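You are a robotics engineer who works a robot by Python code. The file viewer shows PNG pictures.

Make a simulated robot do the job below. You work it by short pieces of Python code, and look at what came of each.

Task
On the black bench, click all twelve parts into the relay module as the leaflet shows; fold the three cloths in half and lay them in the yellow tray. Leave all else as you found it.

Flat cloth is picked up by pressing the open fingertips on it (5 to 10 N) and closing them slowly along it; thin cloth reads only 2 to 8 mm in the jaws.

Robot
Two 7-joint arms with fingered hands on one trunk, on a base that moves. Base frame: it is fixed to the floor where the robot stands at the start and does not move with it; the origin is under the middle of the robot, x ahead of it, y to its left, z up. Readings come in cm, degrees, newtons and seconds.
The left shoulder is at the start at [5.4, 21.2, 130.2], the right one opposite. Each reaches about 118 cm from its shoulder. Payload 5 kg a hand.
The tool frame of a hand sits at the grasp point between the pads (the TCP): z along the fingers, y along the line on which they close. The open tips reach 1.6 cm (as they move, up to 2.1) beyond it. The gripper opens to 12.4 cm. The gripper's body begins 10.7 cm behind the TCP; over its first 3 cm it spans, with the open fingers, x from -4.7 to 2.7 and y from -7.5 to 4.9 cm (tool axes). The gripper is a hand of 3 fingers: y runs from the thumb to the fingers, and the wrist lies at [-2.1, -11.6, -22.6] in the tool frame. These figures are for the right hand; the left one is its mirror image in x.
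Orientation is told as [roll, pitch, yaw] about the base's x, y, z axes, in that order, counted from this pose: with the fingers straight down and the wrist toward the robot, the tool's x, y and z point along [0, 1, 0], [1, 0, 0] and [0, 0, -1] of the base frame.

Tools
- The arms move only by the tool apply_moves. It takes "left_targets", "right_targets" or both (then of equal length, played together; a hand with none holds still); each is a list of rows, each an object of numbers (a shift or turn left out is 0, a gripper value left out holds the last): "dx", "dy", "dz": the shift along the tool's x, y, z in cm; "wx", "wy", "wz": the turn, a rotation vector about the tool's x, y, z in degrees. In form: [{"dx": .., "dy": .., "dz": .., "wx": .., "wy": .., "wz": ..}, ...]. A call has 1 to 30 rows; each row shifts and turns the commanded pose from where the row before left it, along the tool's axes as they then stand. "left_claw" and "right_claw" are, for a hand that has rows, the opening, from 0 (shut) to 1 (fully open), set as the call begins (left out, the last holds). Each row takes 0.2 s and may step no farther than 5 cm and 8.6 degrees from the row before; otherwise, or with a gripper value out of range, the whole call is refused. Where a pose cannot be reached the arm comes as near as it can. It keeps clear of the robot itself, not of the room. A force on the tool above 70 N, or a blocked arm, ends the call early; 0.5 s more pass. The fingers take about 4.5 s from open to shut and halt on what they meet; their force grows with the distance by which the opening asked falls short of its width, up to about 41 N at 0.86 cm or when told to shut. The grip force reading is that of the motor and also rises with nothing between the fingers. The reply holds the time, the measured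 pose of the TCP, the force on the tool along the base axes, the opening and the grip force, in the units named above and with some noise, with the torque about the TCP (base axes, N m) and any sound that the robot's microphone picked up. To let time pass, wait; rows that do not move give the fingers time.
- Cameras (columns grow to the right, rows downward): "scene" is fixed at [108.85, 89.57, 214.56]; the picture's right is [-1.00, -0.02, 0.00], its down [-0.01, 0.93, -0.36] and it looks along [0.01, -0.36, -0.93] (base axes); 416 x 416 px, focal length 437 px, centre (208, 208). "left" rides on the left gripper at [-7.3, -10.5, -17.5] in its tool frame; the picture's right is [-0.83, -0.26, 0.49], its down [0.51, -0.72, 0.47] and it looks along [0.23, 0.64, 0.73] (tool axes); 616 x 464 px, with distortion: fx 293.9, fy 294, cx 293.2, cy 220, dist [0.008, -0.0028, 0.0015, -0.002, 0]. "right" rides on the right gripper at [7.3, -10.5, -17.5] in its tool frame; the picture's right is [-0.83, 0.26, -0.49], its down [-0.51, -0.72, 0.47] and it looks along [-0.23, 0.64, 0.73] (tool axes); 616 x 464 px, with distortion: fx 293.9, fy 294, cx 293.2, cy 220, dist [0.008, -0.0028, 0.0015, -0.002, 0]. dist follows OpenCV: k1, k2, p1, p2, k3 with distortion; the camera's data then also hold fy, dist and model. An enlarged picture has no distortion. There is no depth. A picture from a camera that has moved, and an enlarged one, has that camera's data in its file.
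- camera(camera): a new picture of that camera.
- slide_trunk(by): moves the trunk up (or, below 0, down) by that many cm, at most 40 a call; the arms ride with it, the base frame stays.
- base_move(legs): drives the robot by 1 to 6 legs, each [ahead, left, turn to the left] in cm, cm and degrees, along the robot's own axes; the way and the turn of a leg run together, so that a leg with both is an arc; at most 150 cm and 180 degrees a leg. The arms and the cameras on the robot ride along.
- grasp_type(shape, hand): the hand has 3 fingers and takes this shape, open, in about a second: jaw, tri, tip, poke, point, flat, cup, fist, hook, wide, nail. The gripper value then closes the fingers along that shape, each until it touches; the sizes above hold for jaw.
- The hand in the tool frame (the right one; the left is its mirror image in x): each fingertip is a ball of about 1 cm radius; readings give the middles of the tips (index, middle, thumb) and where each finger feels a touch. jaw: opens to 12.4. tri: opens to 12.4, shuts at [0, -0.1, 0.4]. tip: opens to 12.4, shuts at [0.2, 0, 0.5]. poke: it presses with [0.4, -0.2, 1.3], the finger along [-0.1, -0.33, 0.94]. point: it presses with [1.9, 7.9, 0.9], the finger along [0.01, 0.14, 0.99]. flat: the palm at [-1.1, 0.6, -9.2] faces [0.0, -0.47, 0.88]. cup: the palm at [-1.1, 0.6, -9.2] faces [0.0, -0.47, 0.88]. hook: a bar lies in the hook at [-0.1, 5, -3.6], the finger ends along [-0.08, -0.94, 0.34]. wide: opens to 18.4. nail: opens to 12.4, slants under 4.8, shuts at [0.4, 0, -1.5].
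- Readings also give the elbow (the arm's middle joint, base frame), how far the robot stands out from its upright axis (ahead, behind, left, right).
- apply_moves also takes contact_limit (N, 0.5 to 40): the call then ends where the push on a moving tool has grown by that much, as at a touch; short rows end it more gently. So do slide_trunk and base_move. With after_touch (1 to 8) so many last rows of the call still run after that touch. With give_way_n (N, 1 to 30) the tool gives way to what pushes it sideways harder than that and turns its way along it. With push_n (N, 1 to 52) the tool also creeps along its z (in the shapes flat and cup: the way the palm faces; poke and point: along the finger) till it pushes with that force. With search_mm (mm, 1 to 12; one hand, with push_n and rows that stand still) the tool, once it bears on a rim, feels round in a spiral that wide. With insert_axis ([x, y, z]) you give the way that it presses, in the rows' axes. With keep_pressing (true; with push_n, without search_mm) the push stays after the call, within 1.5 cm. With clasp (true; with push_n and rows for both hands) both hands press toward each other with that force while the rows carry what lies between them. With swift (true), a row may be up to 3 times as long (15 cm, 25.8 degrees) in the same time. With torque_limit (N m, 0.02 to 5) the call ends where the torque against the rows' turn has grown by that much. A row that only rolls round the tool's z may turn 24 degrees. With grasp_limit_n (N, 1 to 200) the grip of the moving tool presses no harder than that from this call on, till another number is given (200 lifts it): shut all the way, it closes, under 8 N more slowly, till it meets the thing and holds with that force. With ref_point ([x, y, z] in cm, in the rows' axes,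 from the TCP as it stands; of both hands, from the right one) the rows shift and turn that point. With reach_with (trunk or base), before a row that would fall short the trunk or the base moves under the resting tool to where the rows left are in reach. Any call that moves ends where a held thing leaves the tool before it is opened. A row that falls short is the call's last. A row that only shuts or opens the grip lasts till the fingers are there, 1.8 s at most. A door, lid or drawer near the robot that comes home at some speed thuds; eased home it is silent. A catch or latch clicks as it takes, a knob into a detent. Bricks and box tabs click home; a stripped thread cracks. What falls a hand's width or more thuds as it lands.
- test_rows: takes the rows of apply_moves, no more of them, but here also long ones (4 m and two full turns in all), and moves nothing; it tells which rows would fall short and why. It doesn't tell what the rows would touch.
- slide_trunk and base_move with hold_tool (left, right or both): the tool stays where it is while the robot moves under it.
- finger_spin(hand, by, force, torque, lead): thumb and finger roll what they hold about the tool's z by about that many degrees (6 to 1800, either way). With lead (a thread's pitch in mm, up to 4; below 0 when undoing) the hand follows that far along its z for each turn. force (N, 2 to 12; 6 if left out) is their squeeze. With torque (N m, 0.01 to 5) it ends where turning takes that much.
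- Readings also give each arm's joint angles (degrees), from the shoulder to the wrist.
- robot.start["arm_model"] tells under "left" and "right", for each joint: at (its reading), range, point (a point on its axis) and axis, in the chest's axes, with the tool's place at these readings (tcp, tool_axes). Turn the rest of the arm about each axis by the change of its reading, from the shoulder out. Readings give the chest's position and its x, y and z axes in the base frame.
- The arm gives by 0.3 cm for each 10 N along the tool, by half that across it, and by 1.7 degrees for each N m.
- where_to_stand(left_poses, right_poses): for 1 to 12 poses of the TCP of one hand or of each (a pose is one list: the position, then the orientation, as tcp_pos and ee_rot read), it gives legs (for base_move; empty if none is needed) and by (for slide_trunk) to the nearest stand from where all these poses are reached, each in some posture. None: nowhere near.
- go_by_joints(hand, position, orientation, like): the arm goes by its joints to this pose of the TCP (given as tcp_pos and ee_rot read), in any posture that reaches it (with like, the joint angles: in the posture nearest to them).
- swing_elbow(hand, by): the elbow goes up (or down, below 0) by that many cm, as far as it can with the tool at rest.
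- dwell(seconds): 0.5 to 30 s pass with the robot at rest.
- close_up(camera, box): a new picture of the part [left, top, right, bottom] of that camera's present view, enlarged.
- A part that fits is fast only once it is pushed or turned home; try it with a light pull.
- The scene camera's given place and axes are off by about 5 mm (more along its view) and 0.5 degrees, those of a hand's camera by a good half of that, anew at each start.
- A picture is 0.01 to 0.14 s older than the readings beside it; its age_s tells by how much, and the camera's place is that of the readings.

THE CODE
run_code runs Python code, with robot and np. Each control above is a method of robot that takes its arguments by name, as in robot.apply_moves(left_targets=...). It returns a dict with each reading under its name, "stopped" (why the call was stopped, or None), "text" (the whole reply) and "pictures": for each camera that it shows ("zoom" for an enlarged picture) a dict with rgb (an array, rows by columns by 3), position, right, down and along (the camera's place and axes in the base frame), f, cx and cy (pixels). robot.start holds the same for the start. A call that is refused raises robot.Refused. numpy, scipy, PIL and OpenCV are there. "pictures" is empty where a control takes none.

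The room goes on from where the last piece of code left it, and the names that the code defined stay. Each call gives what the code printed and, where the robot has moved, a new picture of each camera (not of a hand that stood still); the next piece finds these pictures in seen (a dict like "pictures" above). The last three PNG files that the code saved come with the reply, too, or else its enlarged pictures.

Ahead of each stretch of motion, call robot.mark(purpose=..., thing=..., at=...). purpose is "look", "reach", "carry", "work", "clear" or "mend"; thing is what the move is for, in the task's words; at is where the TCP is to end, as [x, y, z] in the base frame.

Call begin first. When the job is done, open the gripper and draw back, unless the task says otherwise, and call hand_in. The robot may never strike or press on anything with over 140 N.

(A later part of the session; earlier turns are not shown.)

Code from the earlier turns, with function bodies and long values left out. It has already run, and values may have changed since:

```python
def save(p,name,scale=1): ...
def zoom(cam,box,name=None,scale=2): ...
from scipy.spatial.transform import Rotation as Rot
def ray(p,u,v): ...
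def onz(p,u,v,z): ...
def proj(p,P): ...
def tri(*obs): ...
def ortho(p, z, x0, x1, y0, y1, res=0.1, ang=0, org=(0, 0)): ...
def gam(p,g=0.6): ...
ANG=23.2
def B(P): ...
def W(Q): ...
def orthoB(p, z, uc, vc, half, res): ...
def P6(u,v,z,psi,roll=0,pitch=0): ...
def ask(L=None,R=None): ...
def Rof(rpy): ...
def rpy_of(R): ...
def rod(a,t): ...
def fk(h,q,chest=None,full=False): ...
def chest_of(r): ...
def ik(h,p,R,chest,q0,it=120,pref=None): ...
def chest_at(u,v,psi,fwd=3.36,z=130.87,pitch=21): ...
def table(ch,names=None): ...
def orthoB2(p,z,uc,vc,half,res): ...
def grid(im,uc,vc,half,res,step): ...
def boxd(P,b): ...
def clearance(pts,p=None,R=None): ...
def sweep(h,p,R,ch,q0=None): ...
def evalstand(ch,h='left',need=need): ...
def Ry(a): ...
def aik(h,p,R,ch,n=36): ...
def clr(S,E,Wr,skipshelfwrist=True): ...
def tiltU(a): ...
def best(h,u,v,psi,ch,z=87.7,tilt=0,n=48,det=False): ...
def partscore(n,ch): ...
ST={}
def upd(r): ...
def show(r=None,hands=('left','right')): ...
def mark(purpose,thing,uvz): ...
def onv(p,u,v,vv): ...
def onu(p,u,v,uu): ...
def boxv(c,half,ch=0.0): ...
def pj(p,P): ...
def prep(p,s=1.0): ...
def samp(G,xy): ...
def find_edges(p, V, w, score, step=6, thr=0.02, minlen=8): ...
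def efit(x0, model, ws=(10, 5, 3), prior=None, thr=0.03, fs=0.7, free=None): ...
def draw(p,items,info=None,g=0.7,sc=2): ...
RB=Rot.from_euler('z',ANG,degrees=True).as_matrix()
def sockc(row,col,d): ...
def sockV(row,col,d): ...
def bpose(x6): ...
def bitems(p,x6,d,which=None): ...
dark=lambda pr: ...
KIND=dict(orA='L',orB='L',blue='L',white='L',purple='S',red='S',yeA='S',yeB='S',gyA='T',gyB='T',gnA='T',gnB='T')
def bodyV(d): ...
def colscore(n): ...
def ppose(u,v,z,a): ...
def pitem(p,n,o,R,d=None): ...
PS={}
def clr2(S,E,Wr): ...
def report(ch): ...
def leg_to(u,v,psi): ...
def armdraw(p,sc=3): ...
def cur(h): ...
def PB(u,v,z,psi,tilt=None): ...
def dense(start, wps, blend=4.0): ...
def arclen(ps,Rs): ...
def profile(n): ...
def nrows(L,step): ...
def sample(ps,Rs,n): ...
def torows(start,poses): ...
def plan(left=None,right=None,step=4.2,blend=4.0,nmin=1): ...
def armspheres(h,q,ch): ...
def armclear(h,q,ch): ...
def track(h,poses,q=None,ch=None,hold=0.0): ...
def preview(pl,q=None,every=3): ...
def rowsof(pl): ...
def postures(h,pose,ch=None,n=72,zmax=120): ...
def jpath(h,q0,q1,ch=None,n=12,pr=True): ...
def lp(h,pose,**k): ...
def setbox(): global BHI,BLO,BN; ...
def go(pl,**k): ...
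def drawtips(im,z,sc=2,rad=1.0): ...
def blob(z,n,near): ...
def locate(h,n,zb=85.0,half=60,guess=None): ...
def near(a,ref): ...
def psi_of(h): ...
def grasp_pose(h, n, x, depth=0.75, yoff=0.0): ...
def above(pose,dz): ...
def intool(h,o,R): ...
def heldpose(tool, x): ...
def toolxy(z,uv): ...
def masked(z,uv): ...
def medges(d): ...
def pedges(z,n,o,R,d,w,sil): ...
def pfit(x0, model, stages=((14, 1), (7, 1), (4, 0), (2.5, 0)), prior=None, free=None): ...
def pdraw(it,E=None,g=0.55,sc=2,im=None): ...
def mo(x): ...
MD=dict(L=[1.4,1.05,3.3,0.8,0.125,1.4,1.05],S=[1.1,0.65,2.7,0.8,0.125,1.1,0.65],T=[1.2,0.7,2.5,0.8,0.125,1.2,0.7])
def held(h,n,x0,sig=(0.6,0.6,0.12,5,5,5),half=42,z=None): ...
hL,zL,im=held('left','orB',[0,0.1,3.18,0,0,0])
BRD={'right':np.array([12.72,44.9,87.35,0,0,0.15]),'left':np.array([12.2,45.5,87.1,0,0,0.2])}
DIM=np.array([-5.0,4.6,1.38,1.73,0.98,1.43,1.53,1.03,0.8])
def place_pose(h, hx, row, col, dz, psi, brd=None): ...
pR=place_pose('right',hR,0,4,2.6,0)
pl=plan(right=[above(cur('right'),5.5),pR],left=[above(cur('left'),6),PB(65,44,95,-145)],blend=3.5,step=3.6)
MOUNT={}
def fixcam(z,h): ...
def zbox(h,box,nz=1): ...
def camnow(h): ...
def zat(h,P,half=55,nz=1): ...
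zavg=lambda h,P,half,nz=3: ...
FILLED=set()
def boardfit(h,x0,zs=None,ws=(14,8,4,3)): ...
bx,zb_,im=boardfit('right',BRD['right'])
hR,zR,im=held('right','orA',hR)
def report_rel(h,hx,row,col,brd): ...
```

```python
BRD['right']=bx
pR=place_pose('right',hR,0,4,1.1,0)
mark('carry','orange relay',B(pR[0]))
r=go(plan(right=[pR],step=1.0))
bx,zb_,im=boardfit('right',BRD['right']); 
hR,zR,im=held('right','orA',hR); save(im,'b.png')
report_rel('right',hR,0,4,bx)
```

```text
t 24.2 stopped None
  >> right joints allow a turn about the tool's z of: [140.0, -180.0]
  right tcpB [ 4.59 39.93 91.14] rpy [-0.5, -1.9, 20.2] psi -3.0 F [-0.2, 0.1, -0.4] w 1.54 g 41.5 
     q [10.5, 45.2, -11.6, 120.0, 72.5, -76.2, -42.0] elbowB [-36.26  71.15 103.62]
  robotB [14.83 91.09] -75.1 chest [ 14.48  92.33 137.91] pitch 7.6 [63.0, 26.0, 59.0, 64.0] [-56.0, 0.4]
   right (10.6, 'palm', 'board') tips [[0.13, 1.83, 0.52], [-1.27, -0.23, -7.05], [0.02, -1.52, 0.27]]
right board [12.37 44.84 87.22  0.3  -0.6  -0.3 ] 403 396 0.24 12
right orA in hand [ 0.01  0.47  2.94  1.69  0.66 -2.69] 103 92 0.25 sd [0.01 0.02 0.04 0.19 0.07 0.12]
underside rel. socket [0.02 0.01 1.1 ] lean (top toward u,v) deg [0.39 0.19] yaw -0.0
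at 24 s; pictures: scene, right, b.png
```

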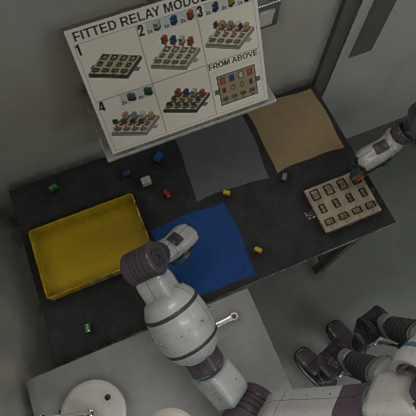

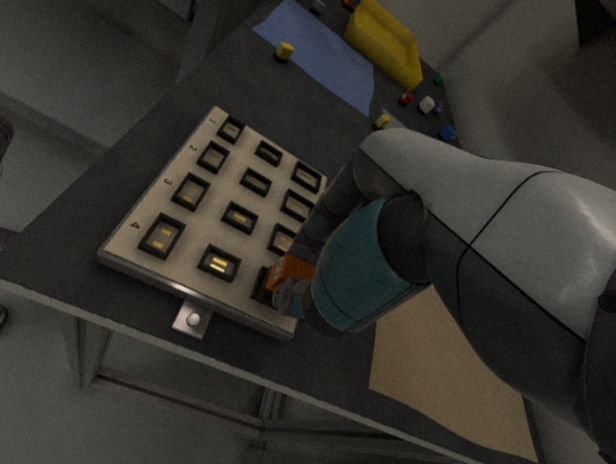

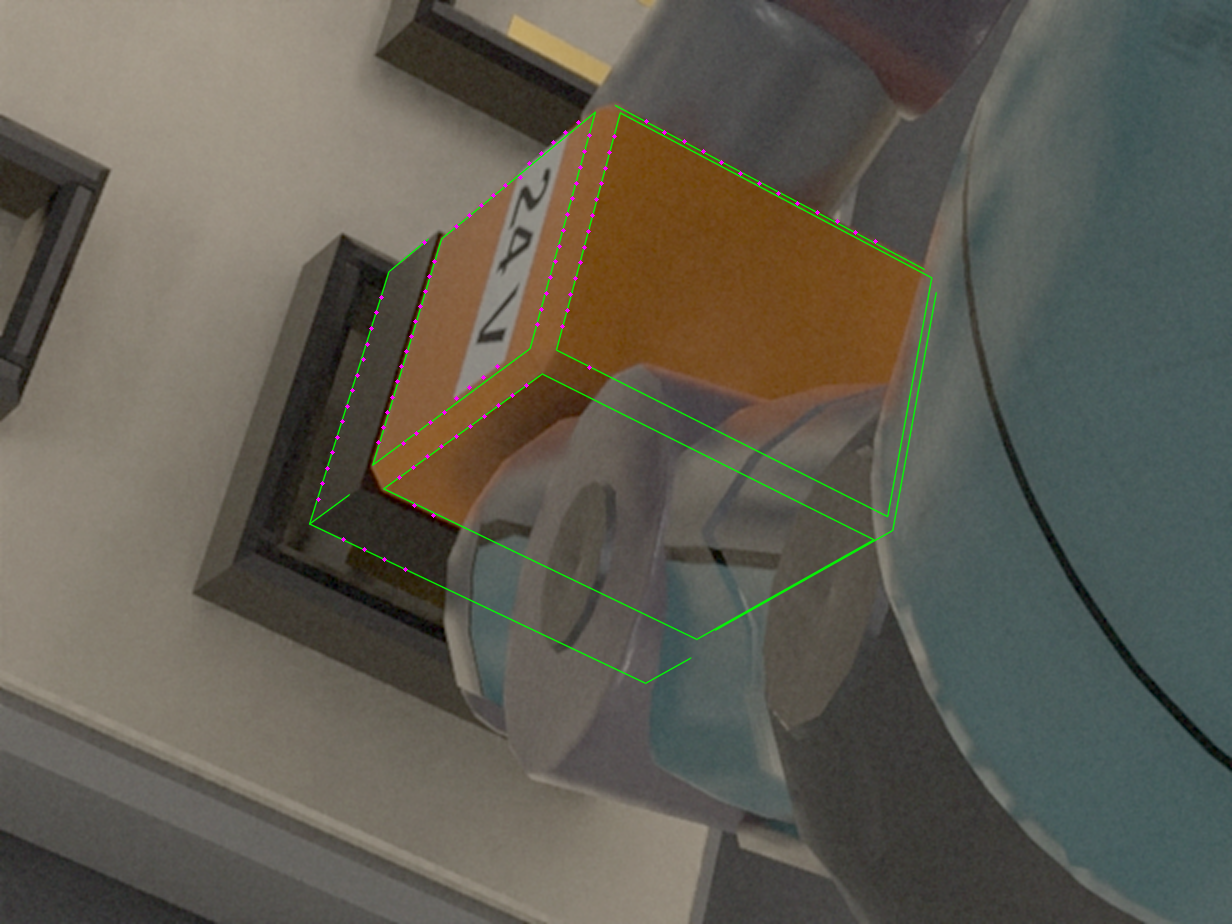

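```python
BRD['right']=bx
def vrows(h,dz,n):
    p,R=cur(h); d=R.T@np.array([0,0,dz/n]); return {h+'_targets':[dict(dx=float(d[0]),dy=float(d[1]),dz=float(d[2])) for _ in range(n)]}
def brief(r,h):
    upd(r); known=('time','left_','right_','trunk','robot x','stands','chest','at ','left joints allow','right joints allow')
    print('t',r['time'],'stopped:',r['stopped'],'|',[l for l in r['text'].split('\n') if not l.startswith(known)])
    print('   tcp',B(ST[h+'_tcp_pos']),ST[h+'_ee_rot'],'F',ST[h+'_ft_force'],r.get(h+'_mean force'),'T',ST[h+'_ft_torque'],'w',ST[h+'_width'],'g',ST[h+'_grip_force'],'touch',r.get(h+'_touch'))
mark('work','orange relay',B(pR[0])-[0,0,1.1])
r=robot.apply_moves(**vrows('right',-1.4,7),contact_limit=10); brief(r,'right')
bx,zb_,im=boardfit('right',BRD['right']); 
hR2,zR,im=held('right','orA',hR); save(im,'b.png')
report_rel('right',hR2,0,4,bx)
```

```text
t 26.1 stopped: stopped in row 7 (right hand): the force on the tool changed by as much as was asked; the commanded pose now lies on the row's line, as far along as the tool got | ["stopped in row 7 (right hand): the force on the tool changed by as much as was asked; the commanded pose now lies on the row's line, as far along as the tool got"]
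   tcp [ 4.68 39.94 90.61] [-0.6, -1.9, 20.2] F [0.5, -0.6, 1.5] None T [-0.04, -0.05, -0.03] w 1.54 g 41.1 touch [[0.17, 1.3, 0.49], None, [-0.02, -0.83, 0.21]]
right board [12.41 44.83 87.24  0.22 -0.63 -0.28] 399 394 0.25 12
right orA in hand [-0.06  0.54  3.    1.67  0.05 -3.51] 100 86 0.28 sd [0.01 0.02 0.04 0.2  0.09 0.14]
underside rel. socket [ 0.13 -0.05  0.49] lean (top toward u,v) deg [0.42 0.83] yaw 0.8
at 26 s; pictures: scene, right, b.png
```

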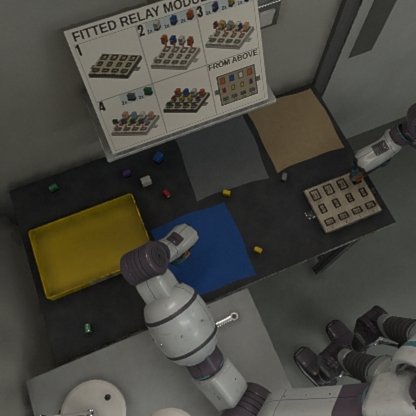

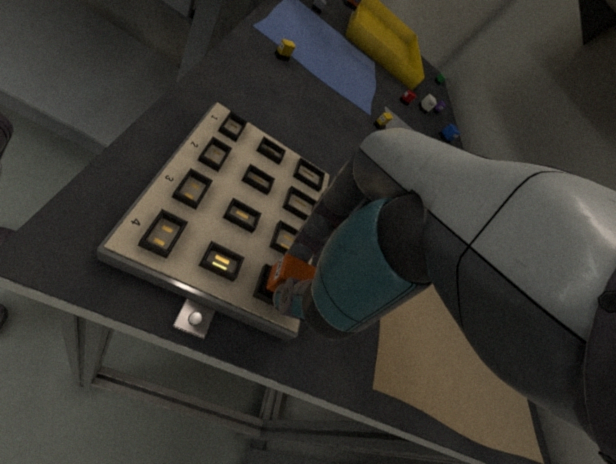

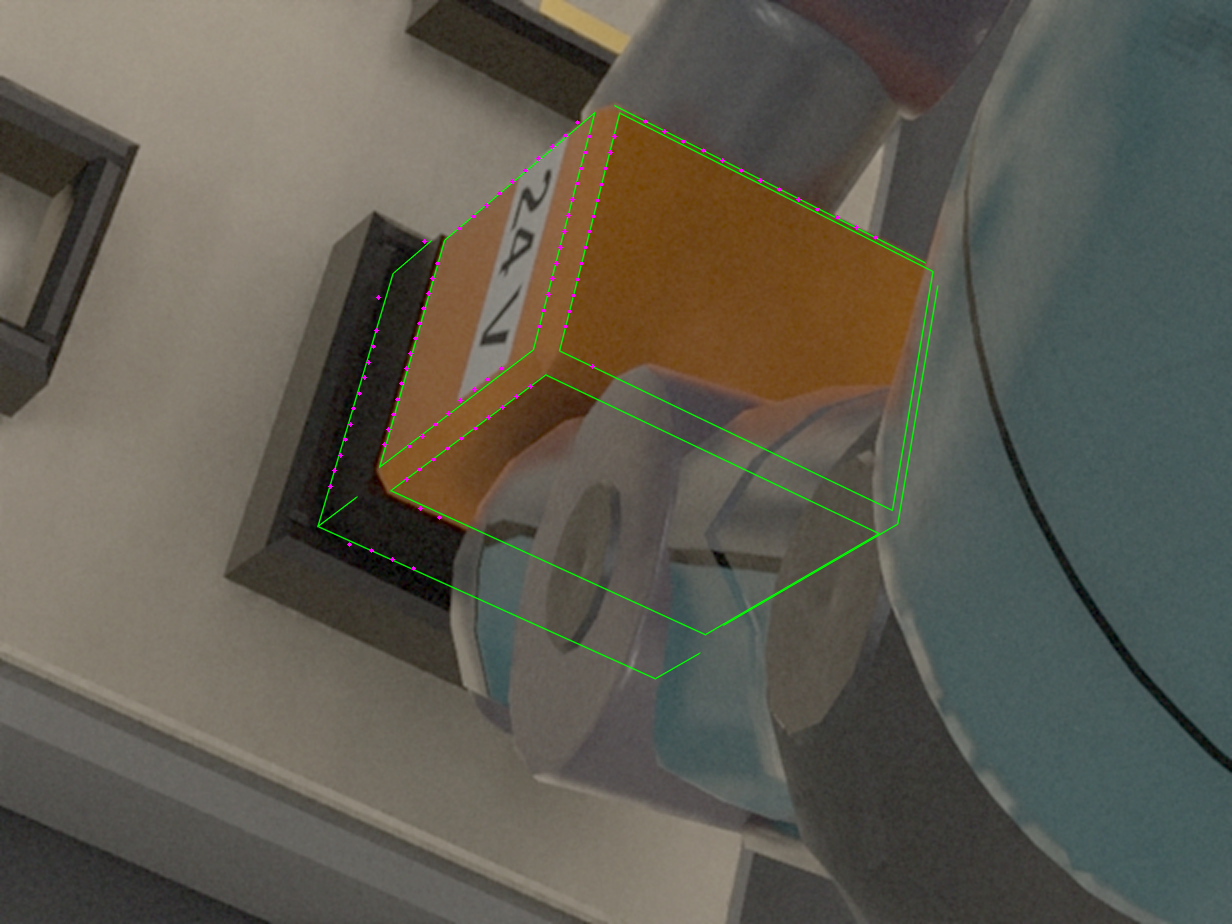

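```python
def down_axis(h): return [float(a) for a in cur(h)[1].T@np.array([0,0,-1.])]
try:
    r=robot.apply_moves(right_targets=[{}]*5,push_n=28,insert_axis=down_axis('right'))
except robot.Refused as e:
    print('refused',e); r=robot.apply_moves(right_targets=[{}]*5,push_n=28)
brief(r,'right')
bx,zb_,im=boardfit('right',BRD['right']); 
hR2,zR,im=held('right','orA',hR); save(im,'b.png')
report_rel('right',hR2,0,4,bx)
```

```text
t 27.4 stopped: None | ['heard: snap']
   tcp [ 4.64 39.84 90.  ] [-0.8, -2.2, 20.0] F [-2.5, -1.5, 25.1] [-1.49, -0.85, 17.02] T [0.03, -0.04, -0.08] w 1.55 g 40.6 touch [[0.29, 1.31, 0.4], None, [-0.04, -0.8, 0.29]]
right board [12.39 44.81 87.22  0.18 -0.65 -0.29] 409 402 0.24 12
right orA in hand [ 0.08  0.43  2.79  1.86  1.19 -4.39] 104 88 0.16 sd [0.01 0.03 0.04 0.23 0.09 0.14]
underside rel. socket [0.01 0.01 0.1 ] lean (top toward u,v) deg [ 0.34 -0.12] yaw 1.5
at 27 s; pictures: scene, right, b.png
```

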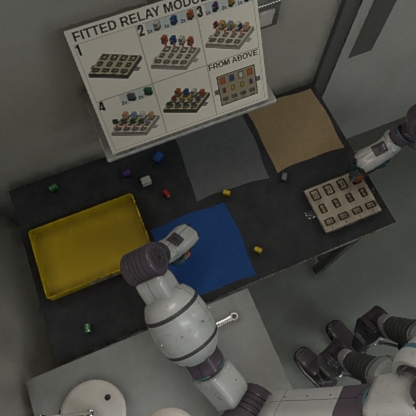

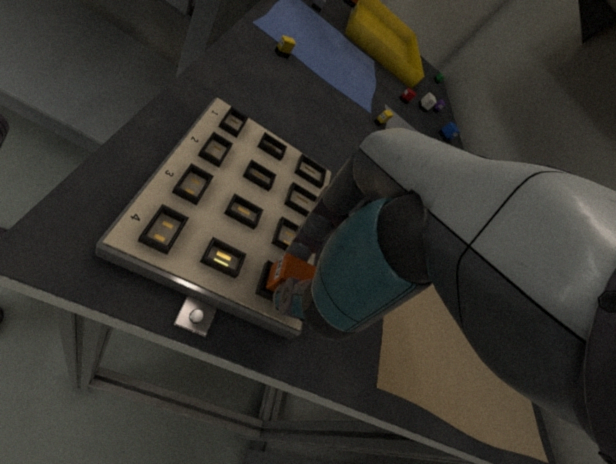

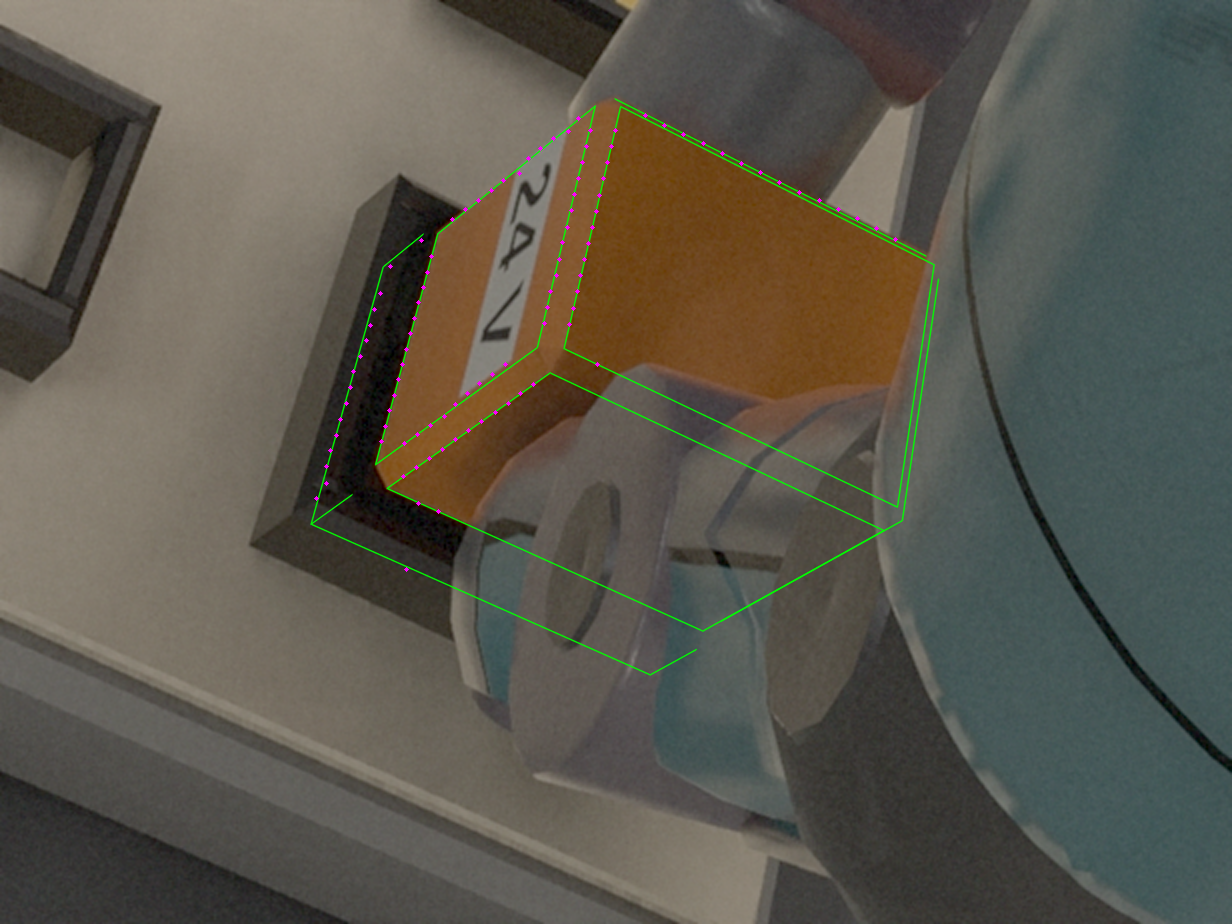

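```python
def pull(h,want=3.5):
    F=ST[h+'_ft_force'][2]; dz=(F+want)*0.033
    rows=vrows(h,dz,3); rows[h+'_targets']+= [{},{}]
    z0=ST[h+'_tcp_pos'][2]; r=robot.apply_moves(**rows); brief(r,h); print('   rose %.2f for %.2f asked'%(ST[h+'_tcp_pos'][2]-z0,dz)); return r
r=pull('right')
```

```text
t 28.5 stopped: None | []
   tcp [ 4.63 39.85 90.08] [-0.6, -2.0, 20.0] F [0.5, -2.7, 2.3] [0.06, -1.8, 2.95] T [0.01, -0.07, -0.09] w 1.54 g 40.9 touch [[0.24, 1.32, 0.43], None, [-0.01, -0.79, 0.38]]
   rose 0.08 for 0.94 asked
at 29 s; pictures: scene
```

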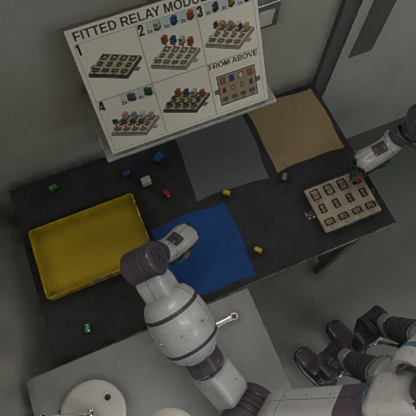

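```python
def pull(h,want=4.0,k=0.04):
    F=ST[h+'_ft_force'][2]; dz=(F+want)*k
    rows=vrows(h,dz,max(1,int(dz/0.35))); rows[h+'_targets']+= [{},{}]
    z0=ST[h+'_tcp_pos'][2]; r=robot.apply_moves(**rows); brief(r,h); print('   rose %.2f for %.2f asked'%(ST[h+'_tcp_pos'][2]-z0,dz)); return r
r=pull('right')
```

```text
t 29.2 stopped: None | []
   tcp [ 4.64 39.84 90.1 ] [-0.6, -2.0, 20.1] F [0.4, -2.4, -3.0] [0.37, -2.22, -2.4] T [-0.02, -0.05, -0.1] w 1.52 g 41.1 touch [[0.29, 1.32, 0.54], None, [-0.03, -0.81, 0.27]]
   rose 0.02 for 0.25 asked
at 29 s; pictures: scene
```

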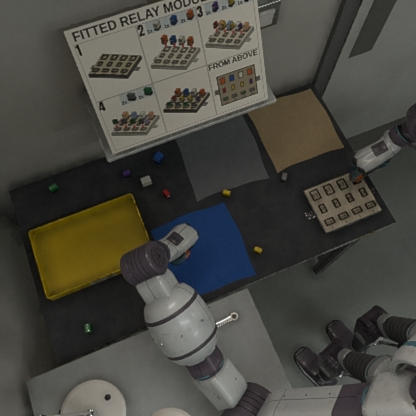

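```python
hL,zL,im=held('left','orB',hL); save(im,'b.png')
pL=place_pose('left',hL,0,1,2.4,180)
for q,E,m,c in postures('left',cur('left'),zmax=112):
    if E[2]>101 and E[1]>80:
        tr=track('left',plan(left=[pL])['left'],q); print(np.round(q),np.round(E),c,'->',np.round(tr[-1][0]),np.round(tr[-1][1]),min(t[3] for t in tr))
```

```text
left orB in hand [ 0.04 -0.03  3.19  0.78 -0.08  3.84] 105 87 0.27 sd [0.01 0.02 0.05 0.25 0.08 0.13]
[ 24.  35.   2. 100.  70. -96. -56.] [ 66.  89. 101.] (3.8, 'elbow', 'counter') -> [ 32.  10. -33. 106.  57. -98. -49.] [47. 76. 96.] (-1.3, 'elbow', 'counter')
[ 24.  39.  -2. 100.  74. -93. -55.] [ 68.  90. 103.] (5.4, 'elbow', 'counter') -> [ 34.  12. -36. 106.  59. -95. -48.] [49. 75. 97.] (-0.5, 'elbow', 'counter')
[ 25.  43.  -5. 100.  77. -89. -54.] [ 70.  91. 105.] (5.7, 'fore', 'lampH') -> [ 36.  15. -39. 106.  61. -92. -46.] [51. 75. 98.] (0.2, 'elbow', 'counter')
[ 25.  46.  -9. 100.  80. -85. -53.] [ 72.  92. 107.] (4.4, 'fore', 'lampH') -> [ 37.  17. -41. 106.  63. -90. -45.] [53. 74. 99.] (1.1, 'elbow', 'counter')
[ 26.  50. -13. 100.  83. -81. -52.] [ 74.  92. 109.] (3.3, 'fore', 'lampH') -> [ 39.  19. -44. 106.  65. -87. -43.] [ 55.  74. 100.] (2.3, 'elbow', 'counter')
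[ 28.  53. -18. 100.  86. -77. -52.] [ 75.  93. 111.] (1.2, 'elbow', 'lampH') -> [ 42.  21. -47. 106.  67. -84. -42.] [ 57.  73. 101.] (1.6, 'elbow', 'lampH')
at 29 s; pictures: b.png
```

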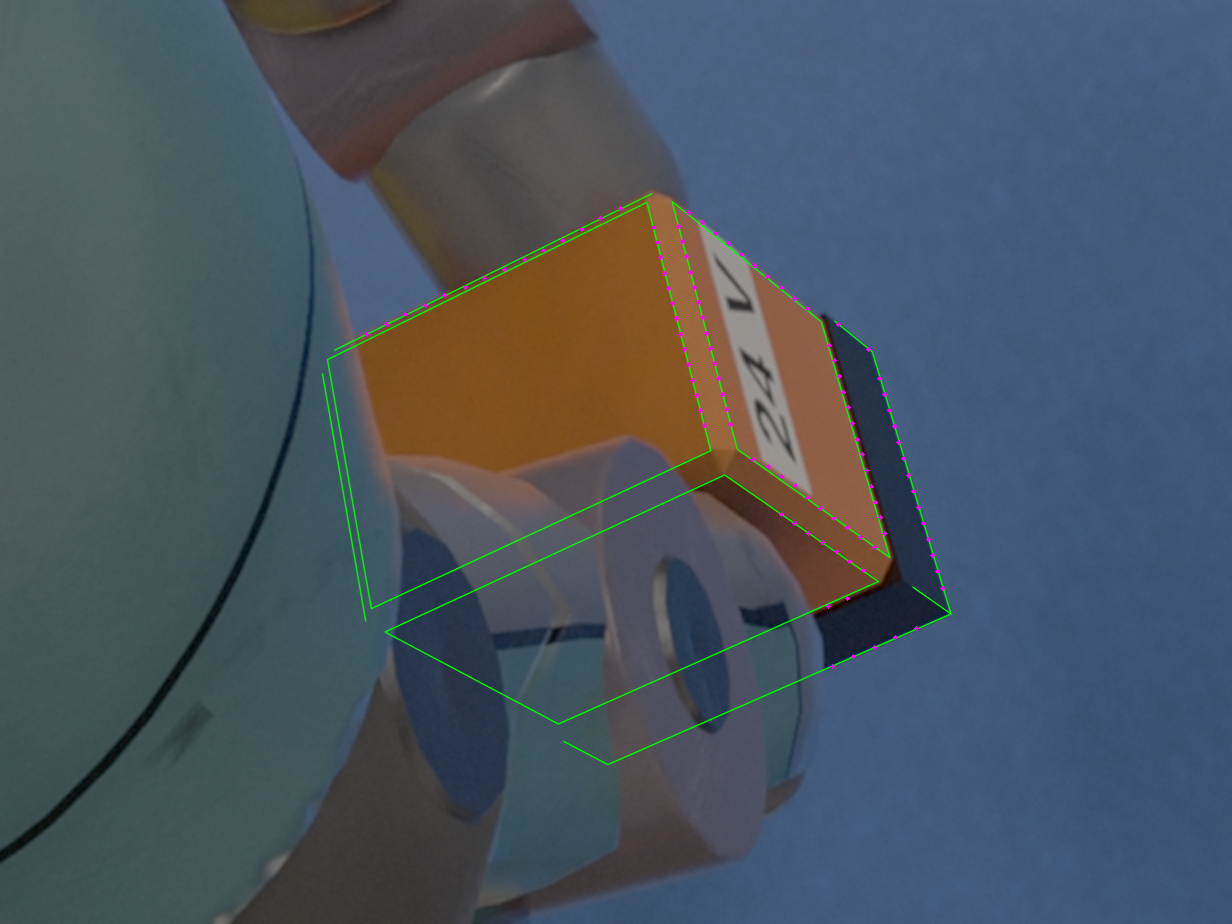

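```python
pL=place_pose('left',hL,0,1,2.8,180)
q0=np.array(ST['left_joint angles'])
for q,E,m,c in postures('left',pL,zmax=114):
    if E[2]>100 and E[0]>50: print(np.round(q),np.round(E),c,jpath('left',q0,q,pr=False))
qL=[q for q,E,m,c in postures('left',pL,zmax=114) if 103<E[2]<106.5 and E[0]>50][0]
jpath('left',q0,qL)
```

```text
[ 41.  20. -45. 107.  66. -86. -43.] [ 56.  73. 100.] (2.9, 'elbow', 'counter') (2.2, 'elbow', 'counter')
[ 44.  22. -50. 107.  69. -82. -41.] [ 58.  72. 102.] (4.7, 'elbow', 'counter') (3.0, 'elbow', 'counter')
[ 47.  25. -54. 107.  72. -78. -40.] [ 60.  71. 104.] (6.7, 'elbow', 'counter') (3.3, 'elbow', 'counter')
[ 50.  27. -59. 107.  74. -74. -38.] [ 62.  70. 107.] (8.9, 'elbow', 'counter') (3.3, 'elbow', 'counter')
[ 54.  29. -64. 107.  77. -70. -37.] [ 63.  69. 109.] (10.9, 'elbow', 'lampH') (3.3, 'elbow', 'counter')
[ 58.  30. -69. 107.  79. -66. -36.] [ 65.  68. 111.] (9.3, 'elbow', 'lampH') (3.3, 'elbow', 'counter')
[ 63.  31. -74. 107.  81. -62. -35.] [ 66.  67. 114.] (8.6, 'elbow', 'lampH') (3.3, 'elbow', 'counter')
    [64.9 43.9 95. ] [   0.    0. -122.] el [ 65.  89. 101.] (3.3, 'elbow', 'counter')
    [60.7 41.8 94.9] [   0.   -0. -124.] el [ 65.  87. 101.] (3.3, 'elbow', 'counter')
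    [56.3 40.  94.9] [   0.   -1. -127.] el [ 64.  85. 101.] (3.3, 'elbow', 'counter')
    [51.9 38.6 94.8] [   0.   -1. -130.] el [ 64.  84. 101.] (3.5, 'elbow', 'counter')
    [47.4 37.5 94.8] [   0.   -2. -133.] el [ 63.  82. 101.] (3.7, 'elbow', 'counter')
    [43.  36.9 94.8] [   1.   -2. -136.] el [ 63.  80. 101.] (3.9, 'elbow', 'counter')
    [38.7 36.6 94.7] [   1.   -2. -138.] el [ 62.  79. 102.] (4.2, 'elbow', 'counter')
    [34.4 36.7 94.6] [   1.   -2. -141.] el [ 62.  77. 102.] (4.6, 'elbow', 'counter')
    [30.3 37.1 94.4] [   1.   -2. -144.] el [ 61.  76. 103.] (5.1, 'elbow', 'counter')
    [26.5 38.  94.1] [   1.   -2. -147.] el [ 61.  74. 103.] (5.6, 'elbow', 'counter')
    [22.8 39.1 93.6] [   0.   -1. -150.] el [ 60.  73. 104.] (6.1, 'elbow', 'counter')
    [19.4 40.6 93.1] [   0.   -1. -153.] el [ 60.  71. 104.] (6.7, 'elbow', 'counter')
at 29 s; pictures: none, as the robot has not moved
```

```python
def release(h,width,wps,**k):
    pl=plan(**{h:wps},**k); rows=rowsof(pl); rows[h+'_targets']=[{}]+rows[h+'_targets']
    r=robot.apply_moves(**rows,**{h+'_claw':width/12.4}); show(r,[h]); print('  ',armclear(h,ST[h+'_joint angles'],chest_of(ST))); return r
def gbj(h,pose,like):
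    r=robot.go_by_joints(hand=h,position=[float(a) for a in pose[0]],orientation=[float(a) for a in rpy_of(pose[1])],like=[float(a) for a in like]); show(r,[h]); print('  ',armclear(h,ST[h+'_joint angles'],chest_of(ST))); return r
mark('clear','orange relay',[-13,42,96])
release('right',2.8,[above(cur('right'),5),PB(-13,42,96,-5)],blend=2.5,step=3.2); FILLED.add((0,4))
mark('carry','orange relay',B(pL[0]))
gbj('left',pL,[49,26,-58,107,73,-75,-39])
bx,zb_,im=boardfit('left',BRD['left'],ws=(24,12,5,3)); save(im,'a.png')
hL,zL,im=held('left','orB',hL); save(im,'b.png')
report_rel('left',hL,0,1,bx)
```

```text
t 32.5 stopped None
  >> right joints allow a turn about the tool's z of: [200.0, -160.0]
  right tcpB [-13.05  42.06  96.13] rpy [0.0, -0.3, 18.5] psi -4.7 F [0.3, -0.1, -0.3] w 2.9 g 0.1 
     q [-11.5, 55.9, 16.1, 120.8, 88.8, -78.1, -53.3] elbowB [-45.62  79.52 112.02]
  robotB [14.83 91.09] -75.1 chest [ 14.47  92.4  137.94] pitch 7.4 [63.0, 26.0, 59.0, 70.0] [-56.0, 0.3]
   (21.0, 'palm', 'board')
t 35.2 stopped None
  left tcpB [19.42 40.6  93.06] rpy [0.1, -0.9, -152.5] psi -175.7 F [0.0, 0.1, -0.5] w 1.38 g 41.3 
     q [49.2, 26.1, -57.6, 106.5, 73.3, -75.4, -38.5] elbowB [ 61.19  70.84 105.89]
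  robotB [14.83 91.09] -75.1 chest [ 14.49  92.36 137.92] pitch 7.5 [60.0, 26.0, 48.0, 70.0] [-56.0, 0.3]
   (8.3, 'elbow', 'counter')
left board [12.39 45.18 86.79  0.14 -0.22  0.5 ] 403 400 0.21 12
left orB in hand [ 0.02 -0.05  3.15  0.69 -0.17  3.78] 104 91 0.29 sd [0.02 0.02 0.05 0.27 0.09 0.13]
underside rel. socket [-0.2   0.35  3.11] lean (top toward u,v) deg [0.43 0.1 ] yaw 0.0
at 35 s; pictures: scene, right, left, a.png, b.png
```

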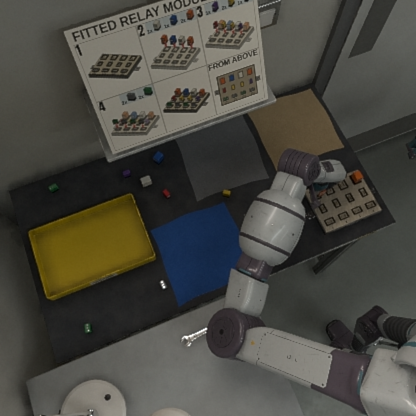

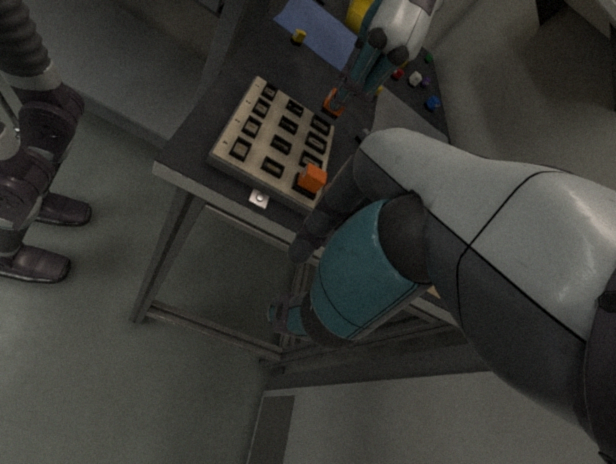

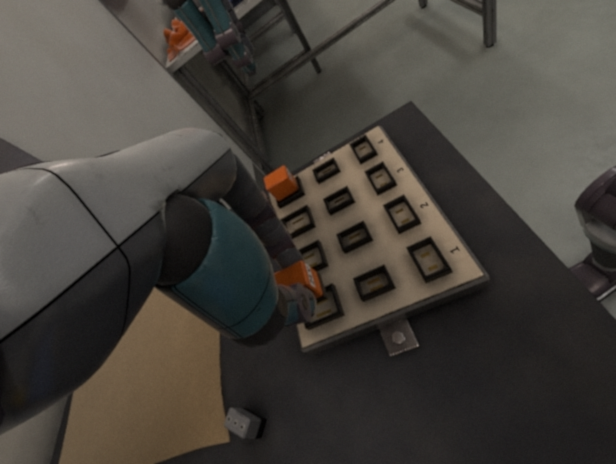

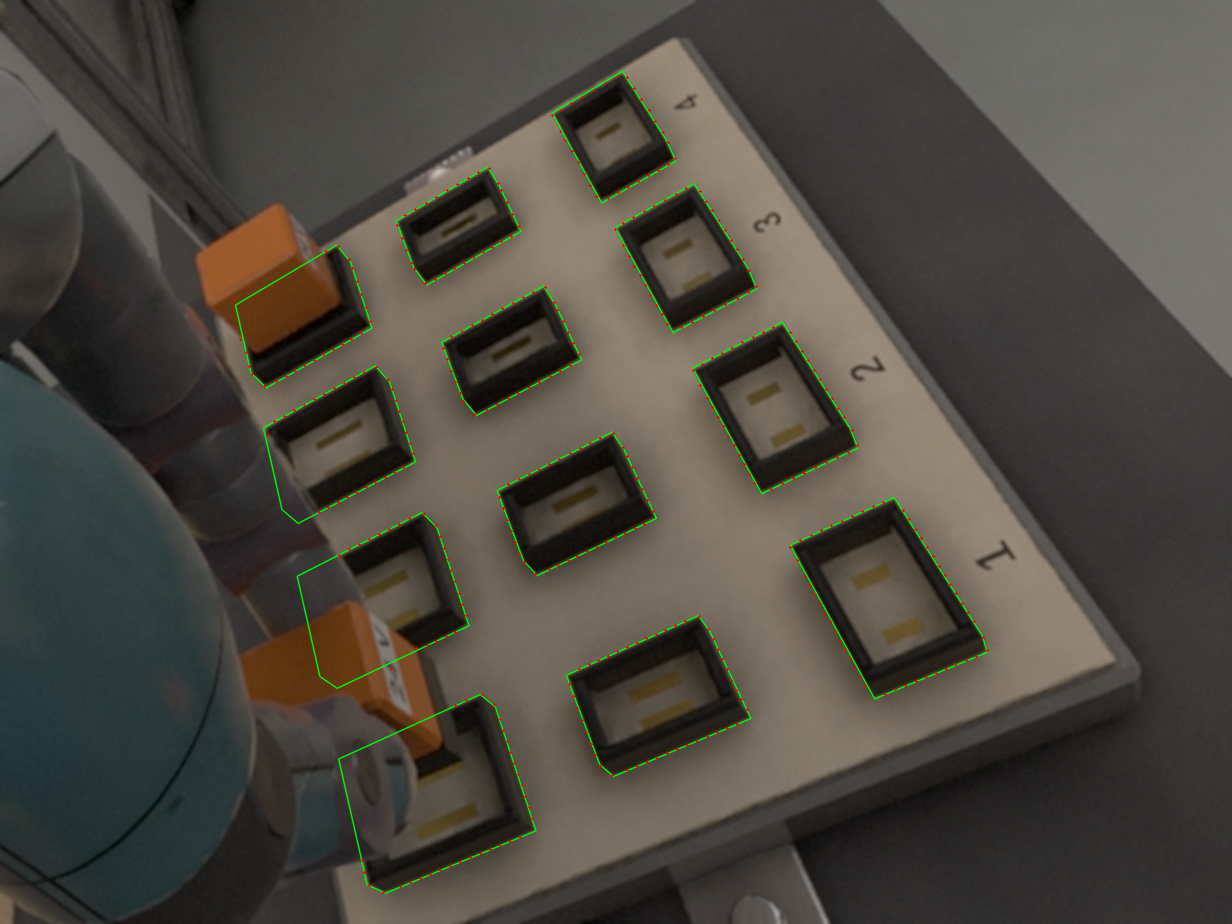

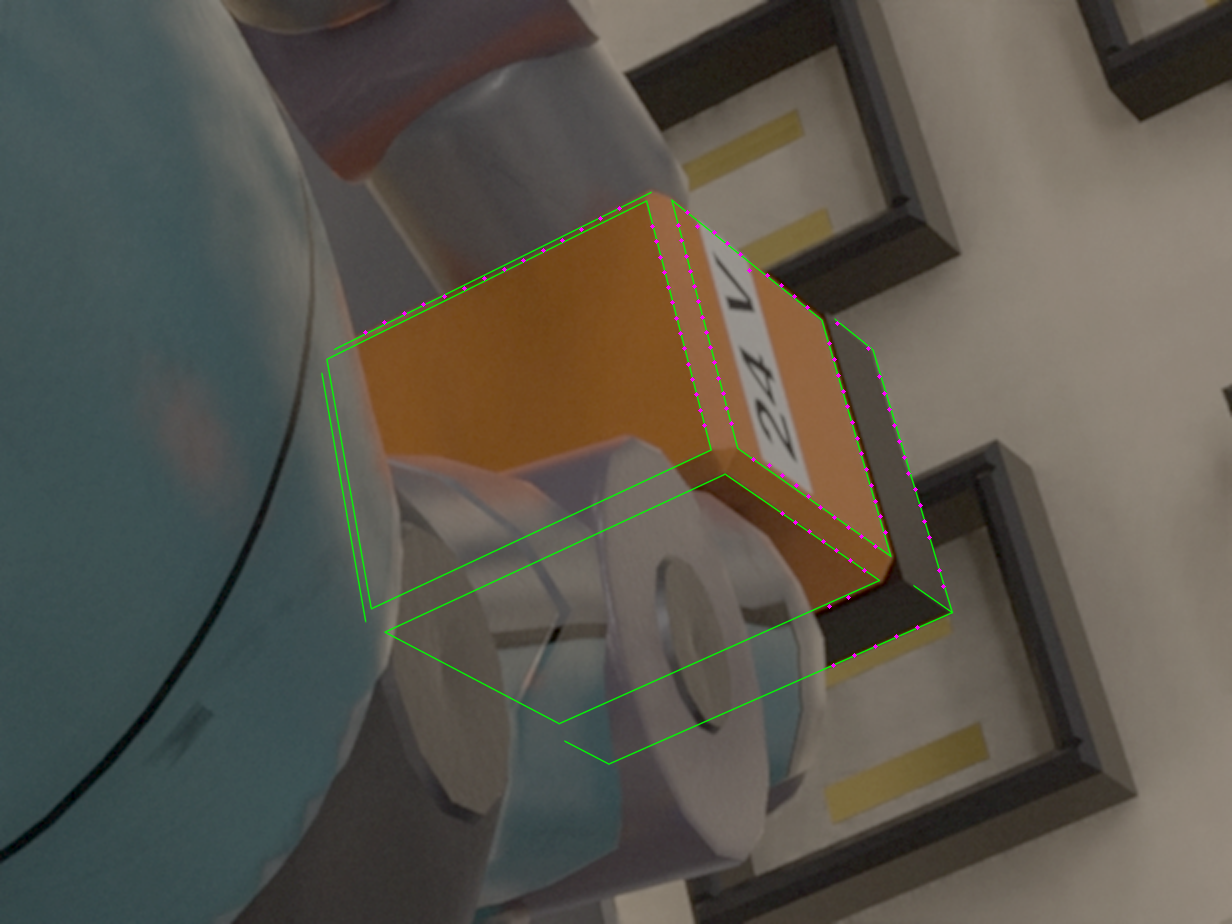

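```python
print('far table leg',B(onz(seen['left'],490,45,0)),B(onz(seen['left'],318,72,0)))
NAME=dict(orA='orange relay',orB='orange relay',blue='blue relay',white='white relay',purple='purple relay',red='red relay',yeA='yellow relay',yeB='yellow relay',gyA='grey terminal block',gyB='grey terminal block',gnA='green terminal block',gnB='green terminal block')
def enter(h,n,hx,row,col,psi,bx,off=(0,0)):
    BRD[h]=bx; b2=bx.copy(); b2[:2]+=off
    p1=place_pose(h,hx,row,col,1.25,psi,b2); mark('carry',NAME[n],B(p1[0])-[0,0,0.75])
    a=plan(**{h:[p1]},step=0.5,nmin=3)[h]
    a+=[above(p1,-0.2*k) for k in range(1,9)]
    r=robot.apply_moves(**rowsof({h:a}),contact_limit=8); brief(r,h)
    d=report_rel(h,hx,row,col,bx); return d
def press(h,n,F=28,rows=5):
    mark('work',NAME[n],B(cur(h)[0])-[0,0,0.6])
    r=robot.apply_moves(**{h+'_targets':[{}]*rows},push_n=F,insert_axis=down_axis(h)); brief(r,h); return 'snap' in r['text']
d=enter('left','orB',hL,0,1,180,bx)
hL2,zL,im=held('left','orB',hL); save(im,'b.png'); report_rel('left',hL2,0,1,bx)
```

```text
far table leg [-107.35  129.19    0.  ] [-181.4    53.15    0.  ]
t 38.2 stopped: stopped in row 13 (left hand): the force on the tool changed by as much as was asked; the commanded pose now lies on the row's line, as far along as the tool got | ["stopped in row 13 (left hand): the force on the tool changed by as much as was asked; the commanded pose now lies on the row's line, as far along as the tool got"]
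   tcp [19.58 40.22 90.58] [-0.1, -0.4, -153.0] F [0.2, -1.0, 0.7] None T [-0.01, 0.02, 0.0] w 1.39 g 40.6 touch [[-0.15, 1.1, 0.5], None, [0.0, -0.97, 0.4]]
underside rel. socket [-0.02 -0.03  0.63] lean (top toward u,v) deg [-0.06 -0.13] yaw -0.5
left orB in hand [ 0.06 -0.07  3.14  1.05  0.71  3.71] 102 90 0.24 sd [0.01 0.02 0.05 0.25 0.08 0.12]
underside rel. socket [ 0.   -0.07  0.64] lean (top toward u,v) deg [-0.45  0.74] yaw -0.4
at 38 s; pictures: scene, left, b.png
```

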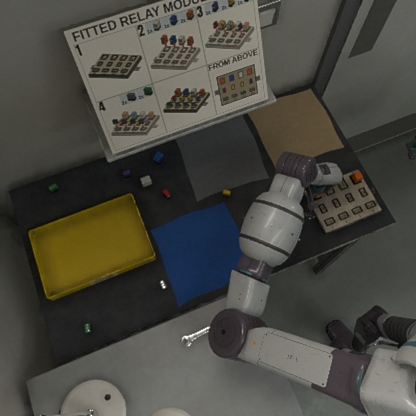

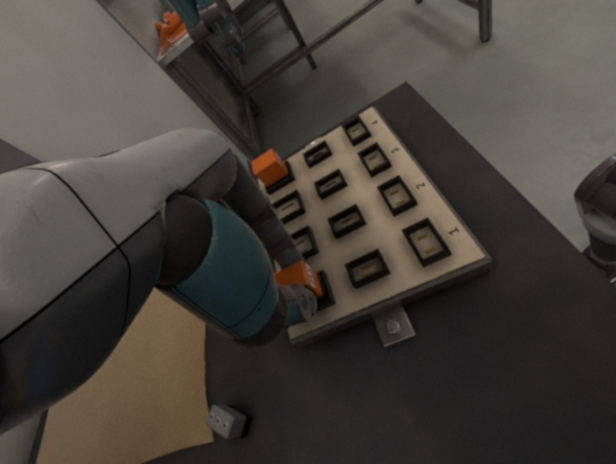

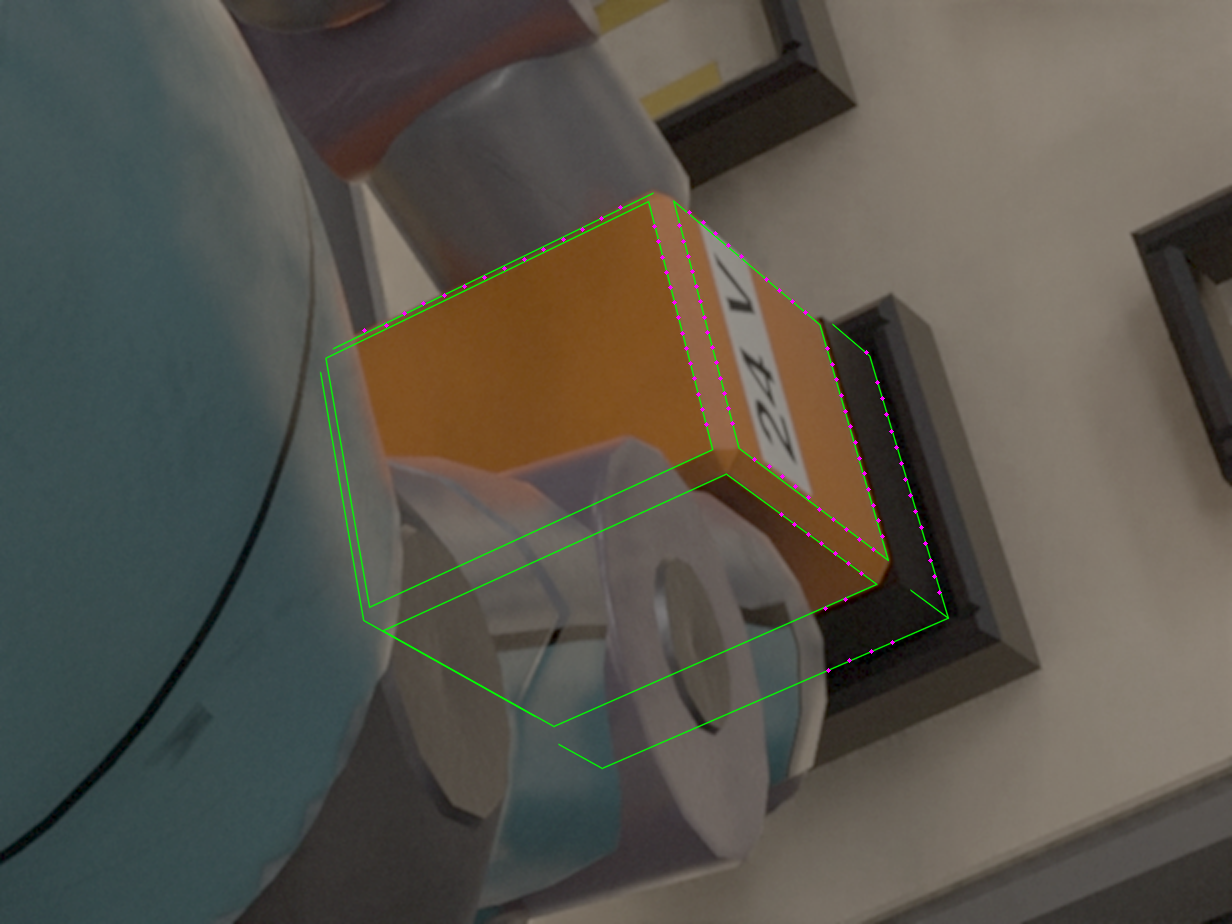

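```python
ok=press('left','orB'); report_rel('left',hL,0,1,bx)
if ok: pull('left',want=4,k=0.044)
```

```text
t 39.5 stopped: None | ['heard: snap']
   tcp [19.61 40.24 89.94] [0.1, -0.7, -152.9] F [2.8, 1.4, 25.8] [1.69, 0.93, 15.81] T [0.01, 0.02, 0.1] w 1.42 g 41.7 touch [[-0.25, 1.1, 0.51], None, [-0.03, -0.97, 0.32]]
underside rel. socket [-0.01 -0.02 -0.01] lean (top toward u,v) deg [0.23 0.09] yaw -0.4
t 40.6 stopped: None | []
   tcp [19.61 40.22 90.06] [-0.2, -0.4, -152.9] F [-0.7, -0.2, -4.1] [-0.54, 0.12, -2.55] T [-0.04, 0.08, 0.08] w 1.39 g 41.5 touch [[-0.22, 1.12, 0.47], None, [-0.02, -1.12, 0.29]]
   rose 0.12 for 1.31 asked
at 41 s; pictures: scene, left
```

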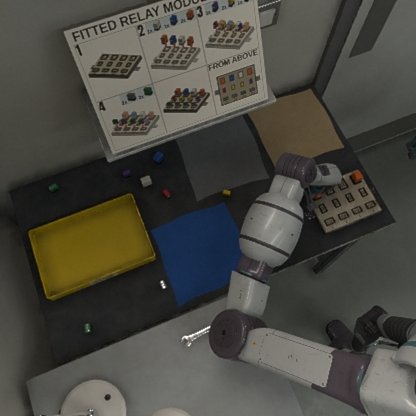

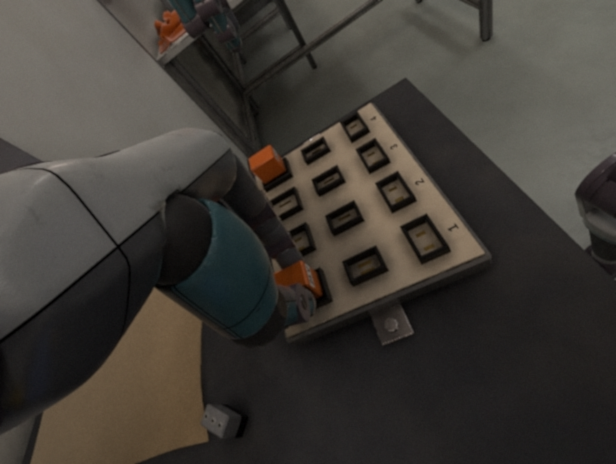

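```python
FILLED.add((0,1))
OFF={'left':np.array([-0.4,1.1]),'right':np.array([-0.4,0.75])}
def guess(h,n): return np.r_[PS[n][:2]+OFF[h],PS[n][2]]
g=guess('left','white')
wps=[above(cur('left'),4.5),PB(55,27,93,-115),PB(g[0],g[1],91.6,-88)]
pl=plan(left=wps,blend=3); preview(pl,every=2); print(robot.test_rows(**rowsof(pl))['text'])
```

```text
left 16 rows; worst (2.7, 'wrist', 'shelf')
    [19.6 40.2 91.4] [ 49  26 -58 105  73 -75 -40] el [ 61  71 106] err 0.0 (7.9, 'elbow', 'counter')
    [24.3 38.5 94.4] [ 49  30 -54 107  73 -75 -35] el [ 64  72 107] err 0.0 (9.4, 'elbow', 'counter')
    [32.  35.6 94. ] [ 48  35 -50 105  71 -71 -29] el [ 67  75 108] err 0.0 (8.1, 'elbow', 'lampH')
    [39.8 32.7 93.7] [ 46  39 -46 102  68 -68 -23] el [ 69  78 109] err 0.0 (6.3, 'elbow', 'lampH')
    [47.5 29.8 93.3] [ 46  41 -43  98  65 -65 -16] el [ 71  79 110] err 0.0 (4.9, 'elbow', 'lampH')
    [55.1 26.6 92.9] [ 46  42 -40  92  60 -63  -9] el [ 71  79 110] err 0.0 (4.2, 'elbow', 'lampH')
    [61.3 21.1 92.3] [ 50  38 -39  82  54 -61  -2] el [ 70  76 111] err 0.0 (4.8, 'elbow', 'lampH')
    [66.3 16.4 91.7] [ 54  35 -39  71  48 -60   3] el [ 68  72 112] err 0.0 (3.3, 'wrist', 'shelf')
    [67.3 15.5 91.6] [ 55  34 -39  69  47 -59   4] el [ 68  71 112] err 0.0 (2.7, 'wrist', 'shelf')
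every row is in reach
left fingertips at the last pose, as now bent (base frame): [[129.2, 31.4, 91.3], [129.7, 33.9, 98.9], [128.0, 34.6, 91.5]]
at 41 s; pictures: scene
```

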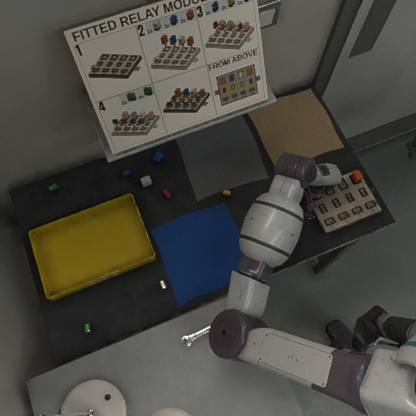

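```python
def locate2(h,n,zb=85.15,half=50,g=None):
    g=guess(h,n) if g is None else g; d=MD[KIND[n]]; hm=(d[2]+d[3])/2
    z=zat(h,W([g[0],g[1],zb+hm]),half,2)
    mo=lambda x:[(z,n,*ppose(x[0],x[1],x[3],x[2]),d)]; best=None; pr=lambda x:np.array([(x[3]-zb)/0.25*0.7])
    for du in(0,-0.4,0.4):
      for dv in(0,-0.4,0.4):
        try:
            x,i=pfit([g[0]+du,g[1]+dv,g[2],zb],mo,stages=((24,1),(12,1),(6,1)),free=[0,1])
            x,i=pfit(x,mo,stages=((5,1),(4,0),(3,0),(2.5,0)),prior=pr)
        except Exception as e: continue
        if best is None or i['inl']>best[1]['inl']: best=(x,i)
    x,i=best; print(n,h,'at',x,i['n'],i['inl'],'%.2f'%i['med'],'sd',i['sd'],'guess',g)
    return x,z,pdraw(mo(x)[0],i['E'][0])
mark('reach','white relay',[g[0],g[1]+1,91.2])
release('left',3.45,[above(cur('left'),4.5),PB(55,27,93,-115),PB(g[0]-0.3,g[1]+1,91.2,-88)],blend=3)
x,z,im=locate2('left','white'); save(im,'a.png')
```

```text
t 45.9 stopped None
  >> left joints allow a turn about the tool's z of: [70.0, -130.0]
  left tcpB [67.08 16.62 91.4 ] rpy [0.2, 0.0, -64.7] psi -87.9 F [0.0, 0.2, -0.1] w 3.44 g 0.0 
     q [52.9, 34.3, -37.6, 71.2, 45.7, -59.9, 5.0] elbowB [ 67.77  72.5  111.1 ]
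  robotB [14.83 91.09] -75.1 chest [ 14.47  92.36 137.92] pitch 7.5 [91.0, 26.0, 55.0, 70.0] [-56.0, 0.3]
   (3.7, 'wrist', 'shelf')
white left at [67.32 15.6   2.31 85.11] 123 88 0.25 sd [0.01 0.01 0.15 0.03] guess [67.34 15.5   1.87]
at 46 s; pictures: scene, left, a.png
```

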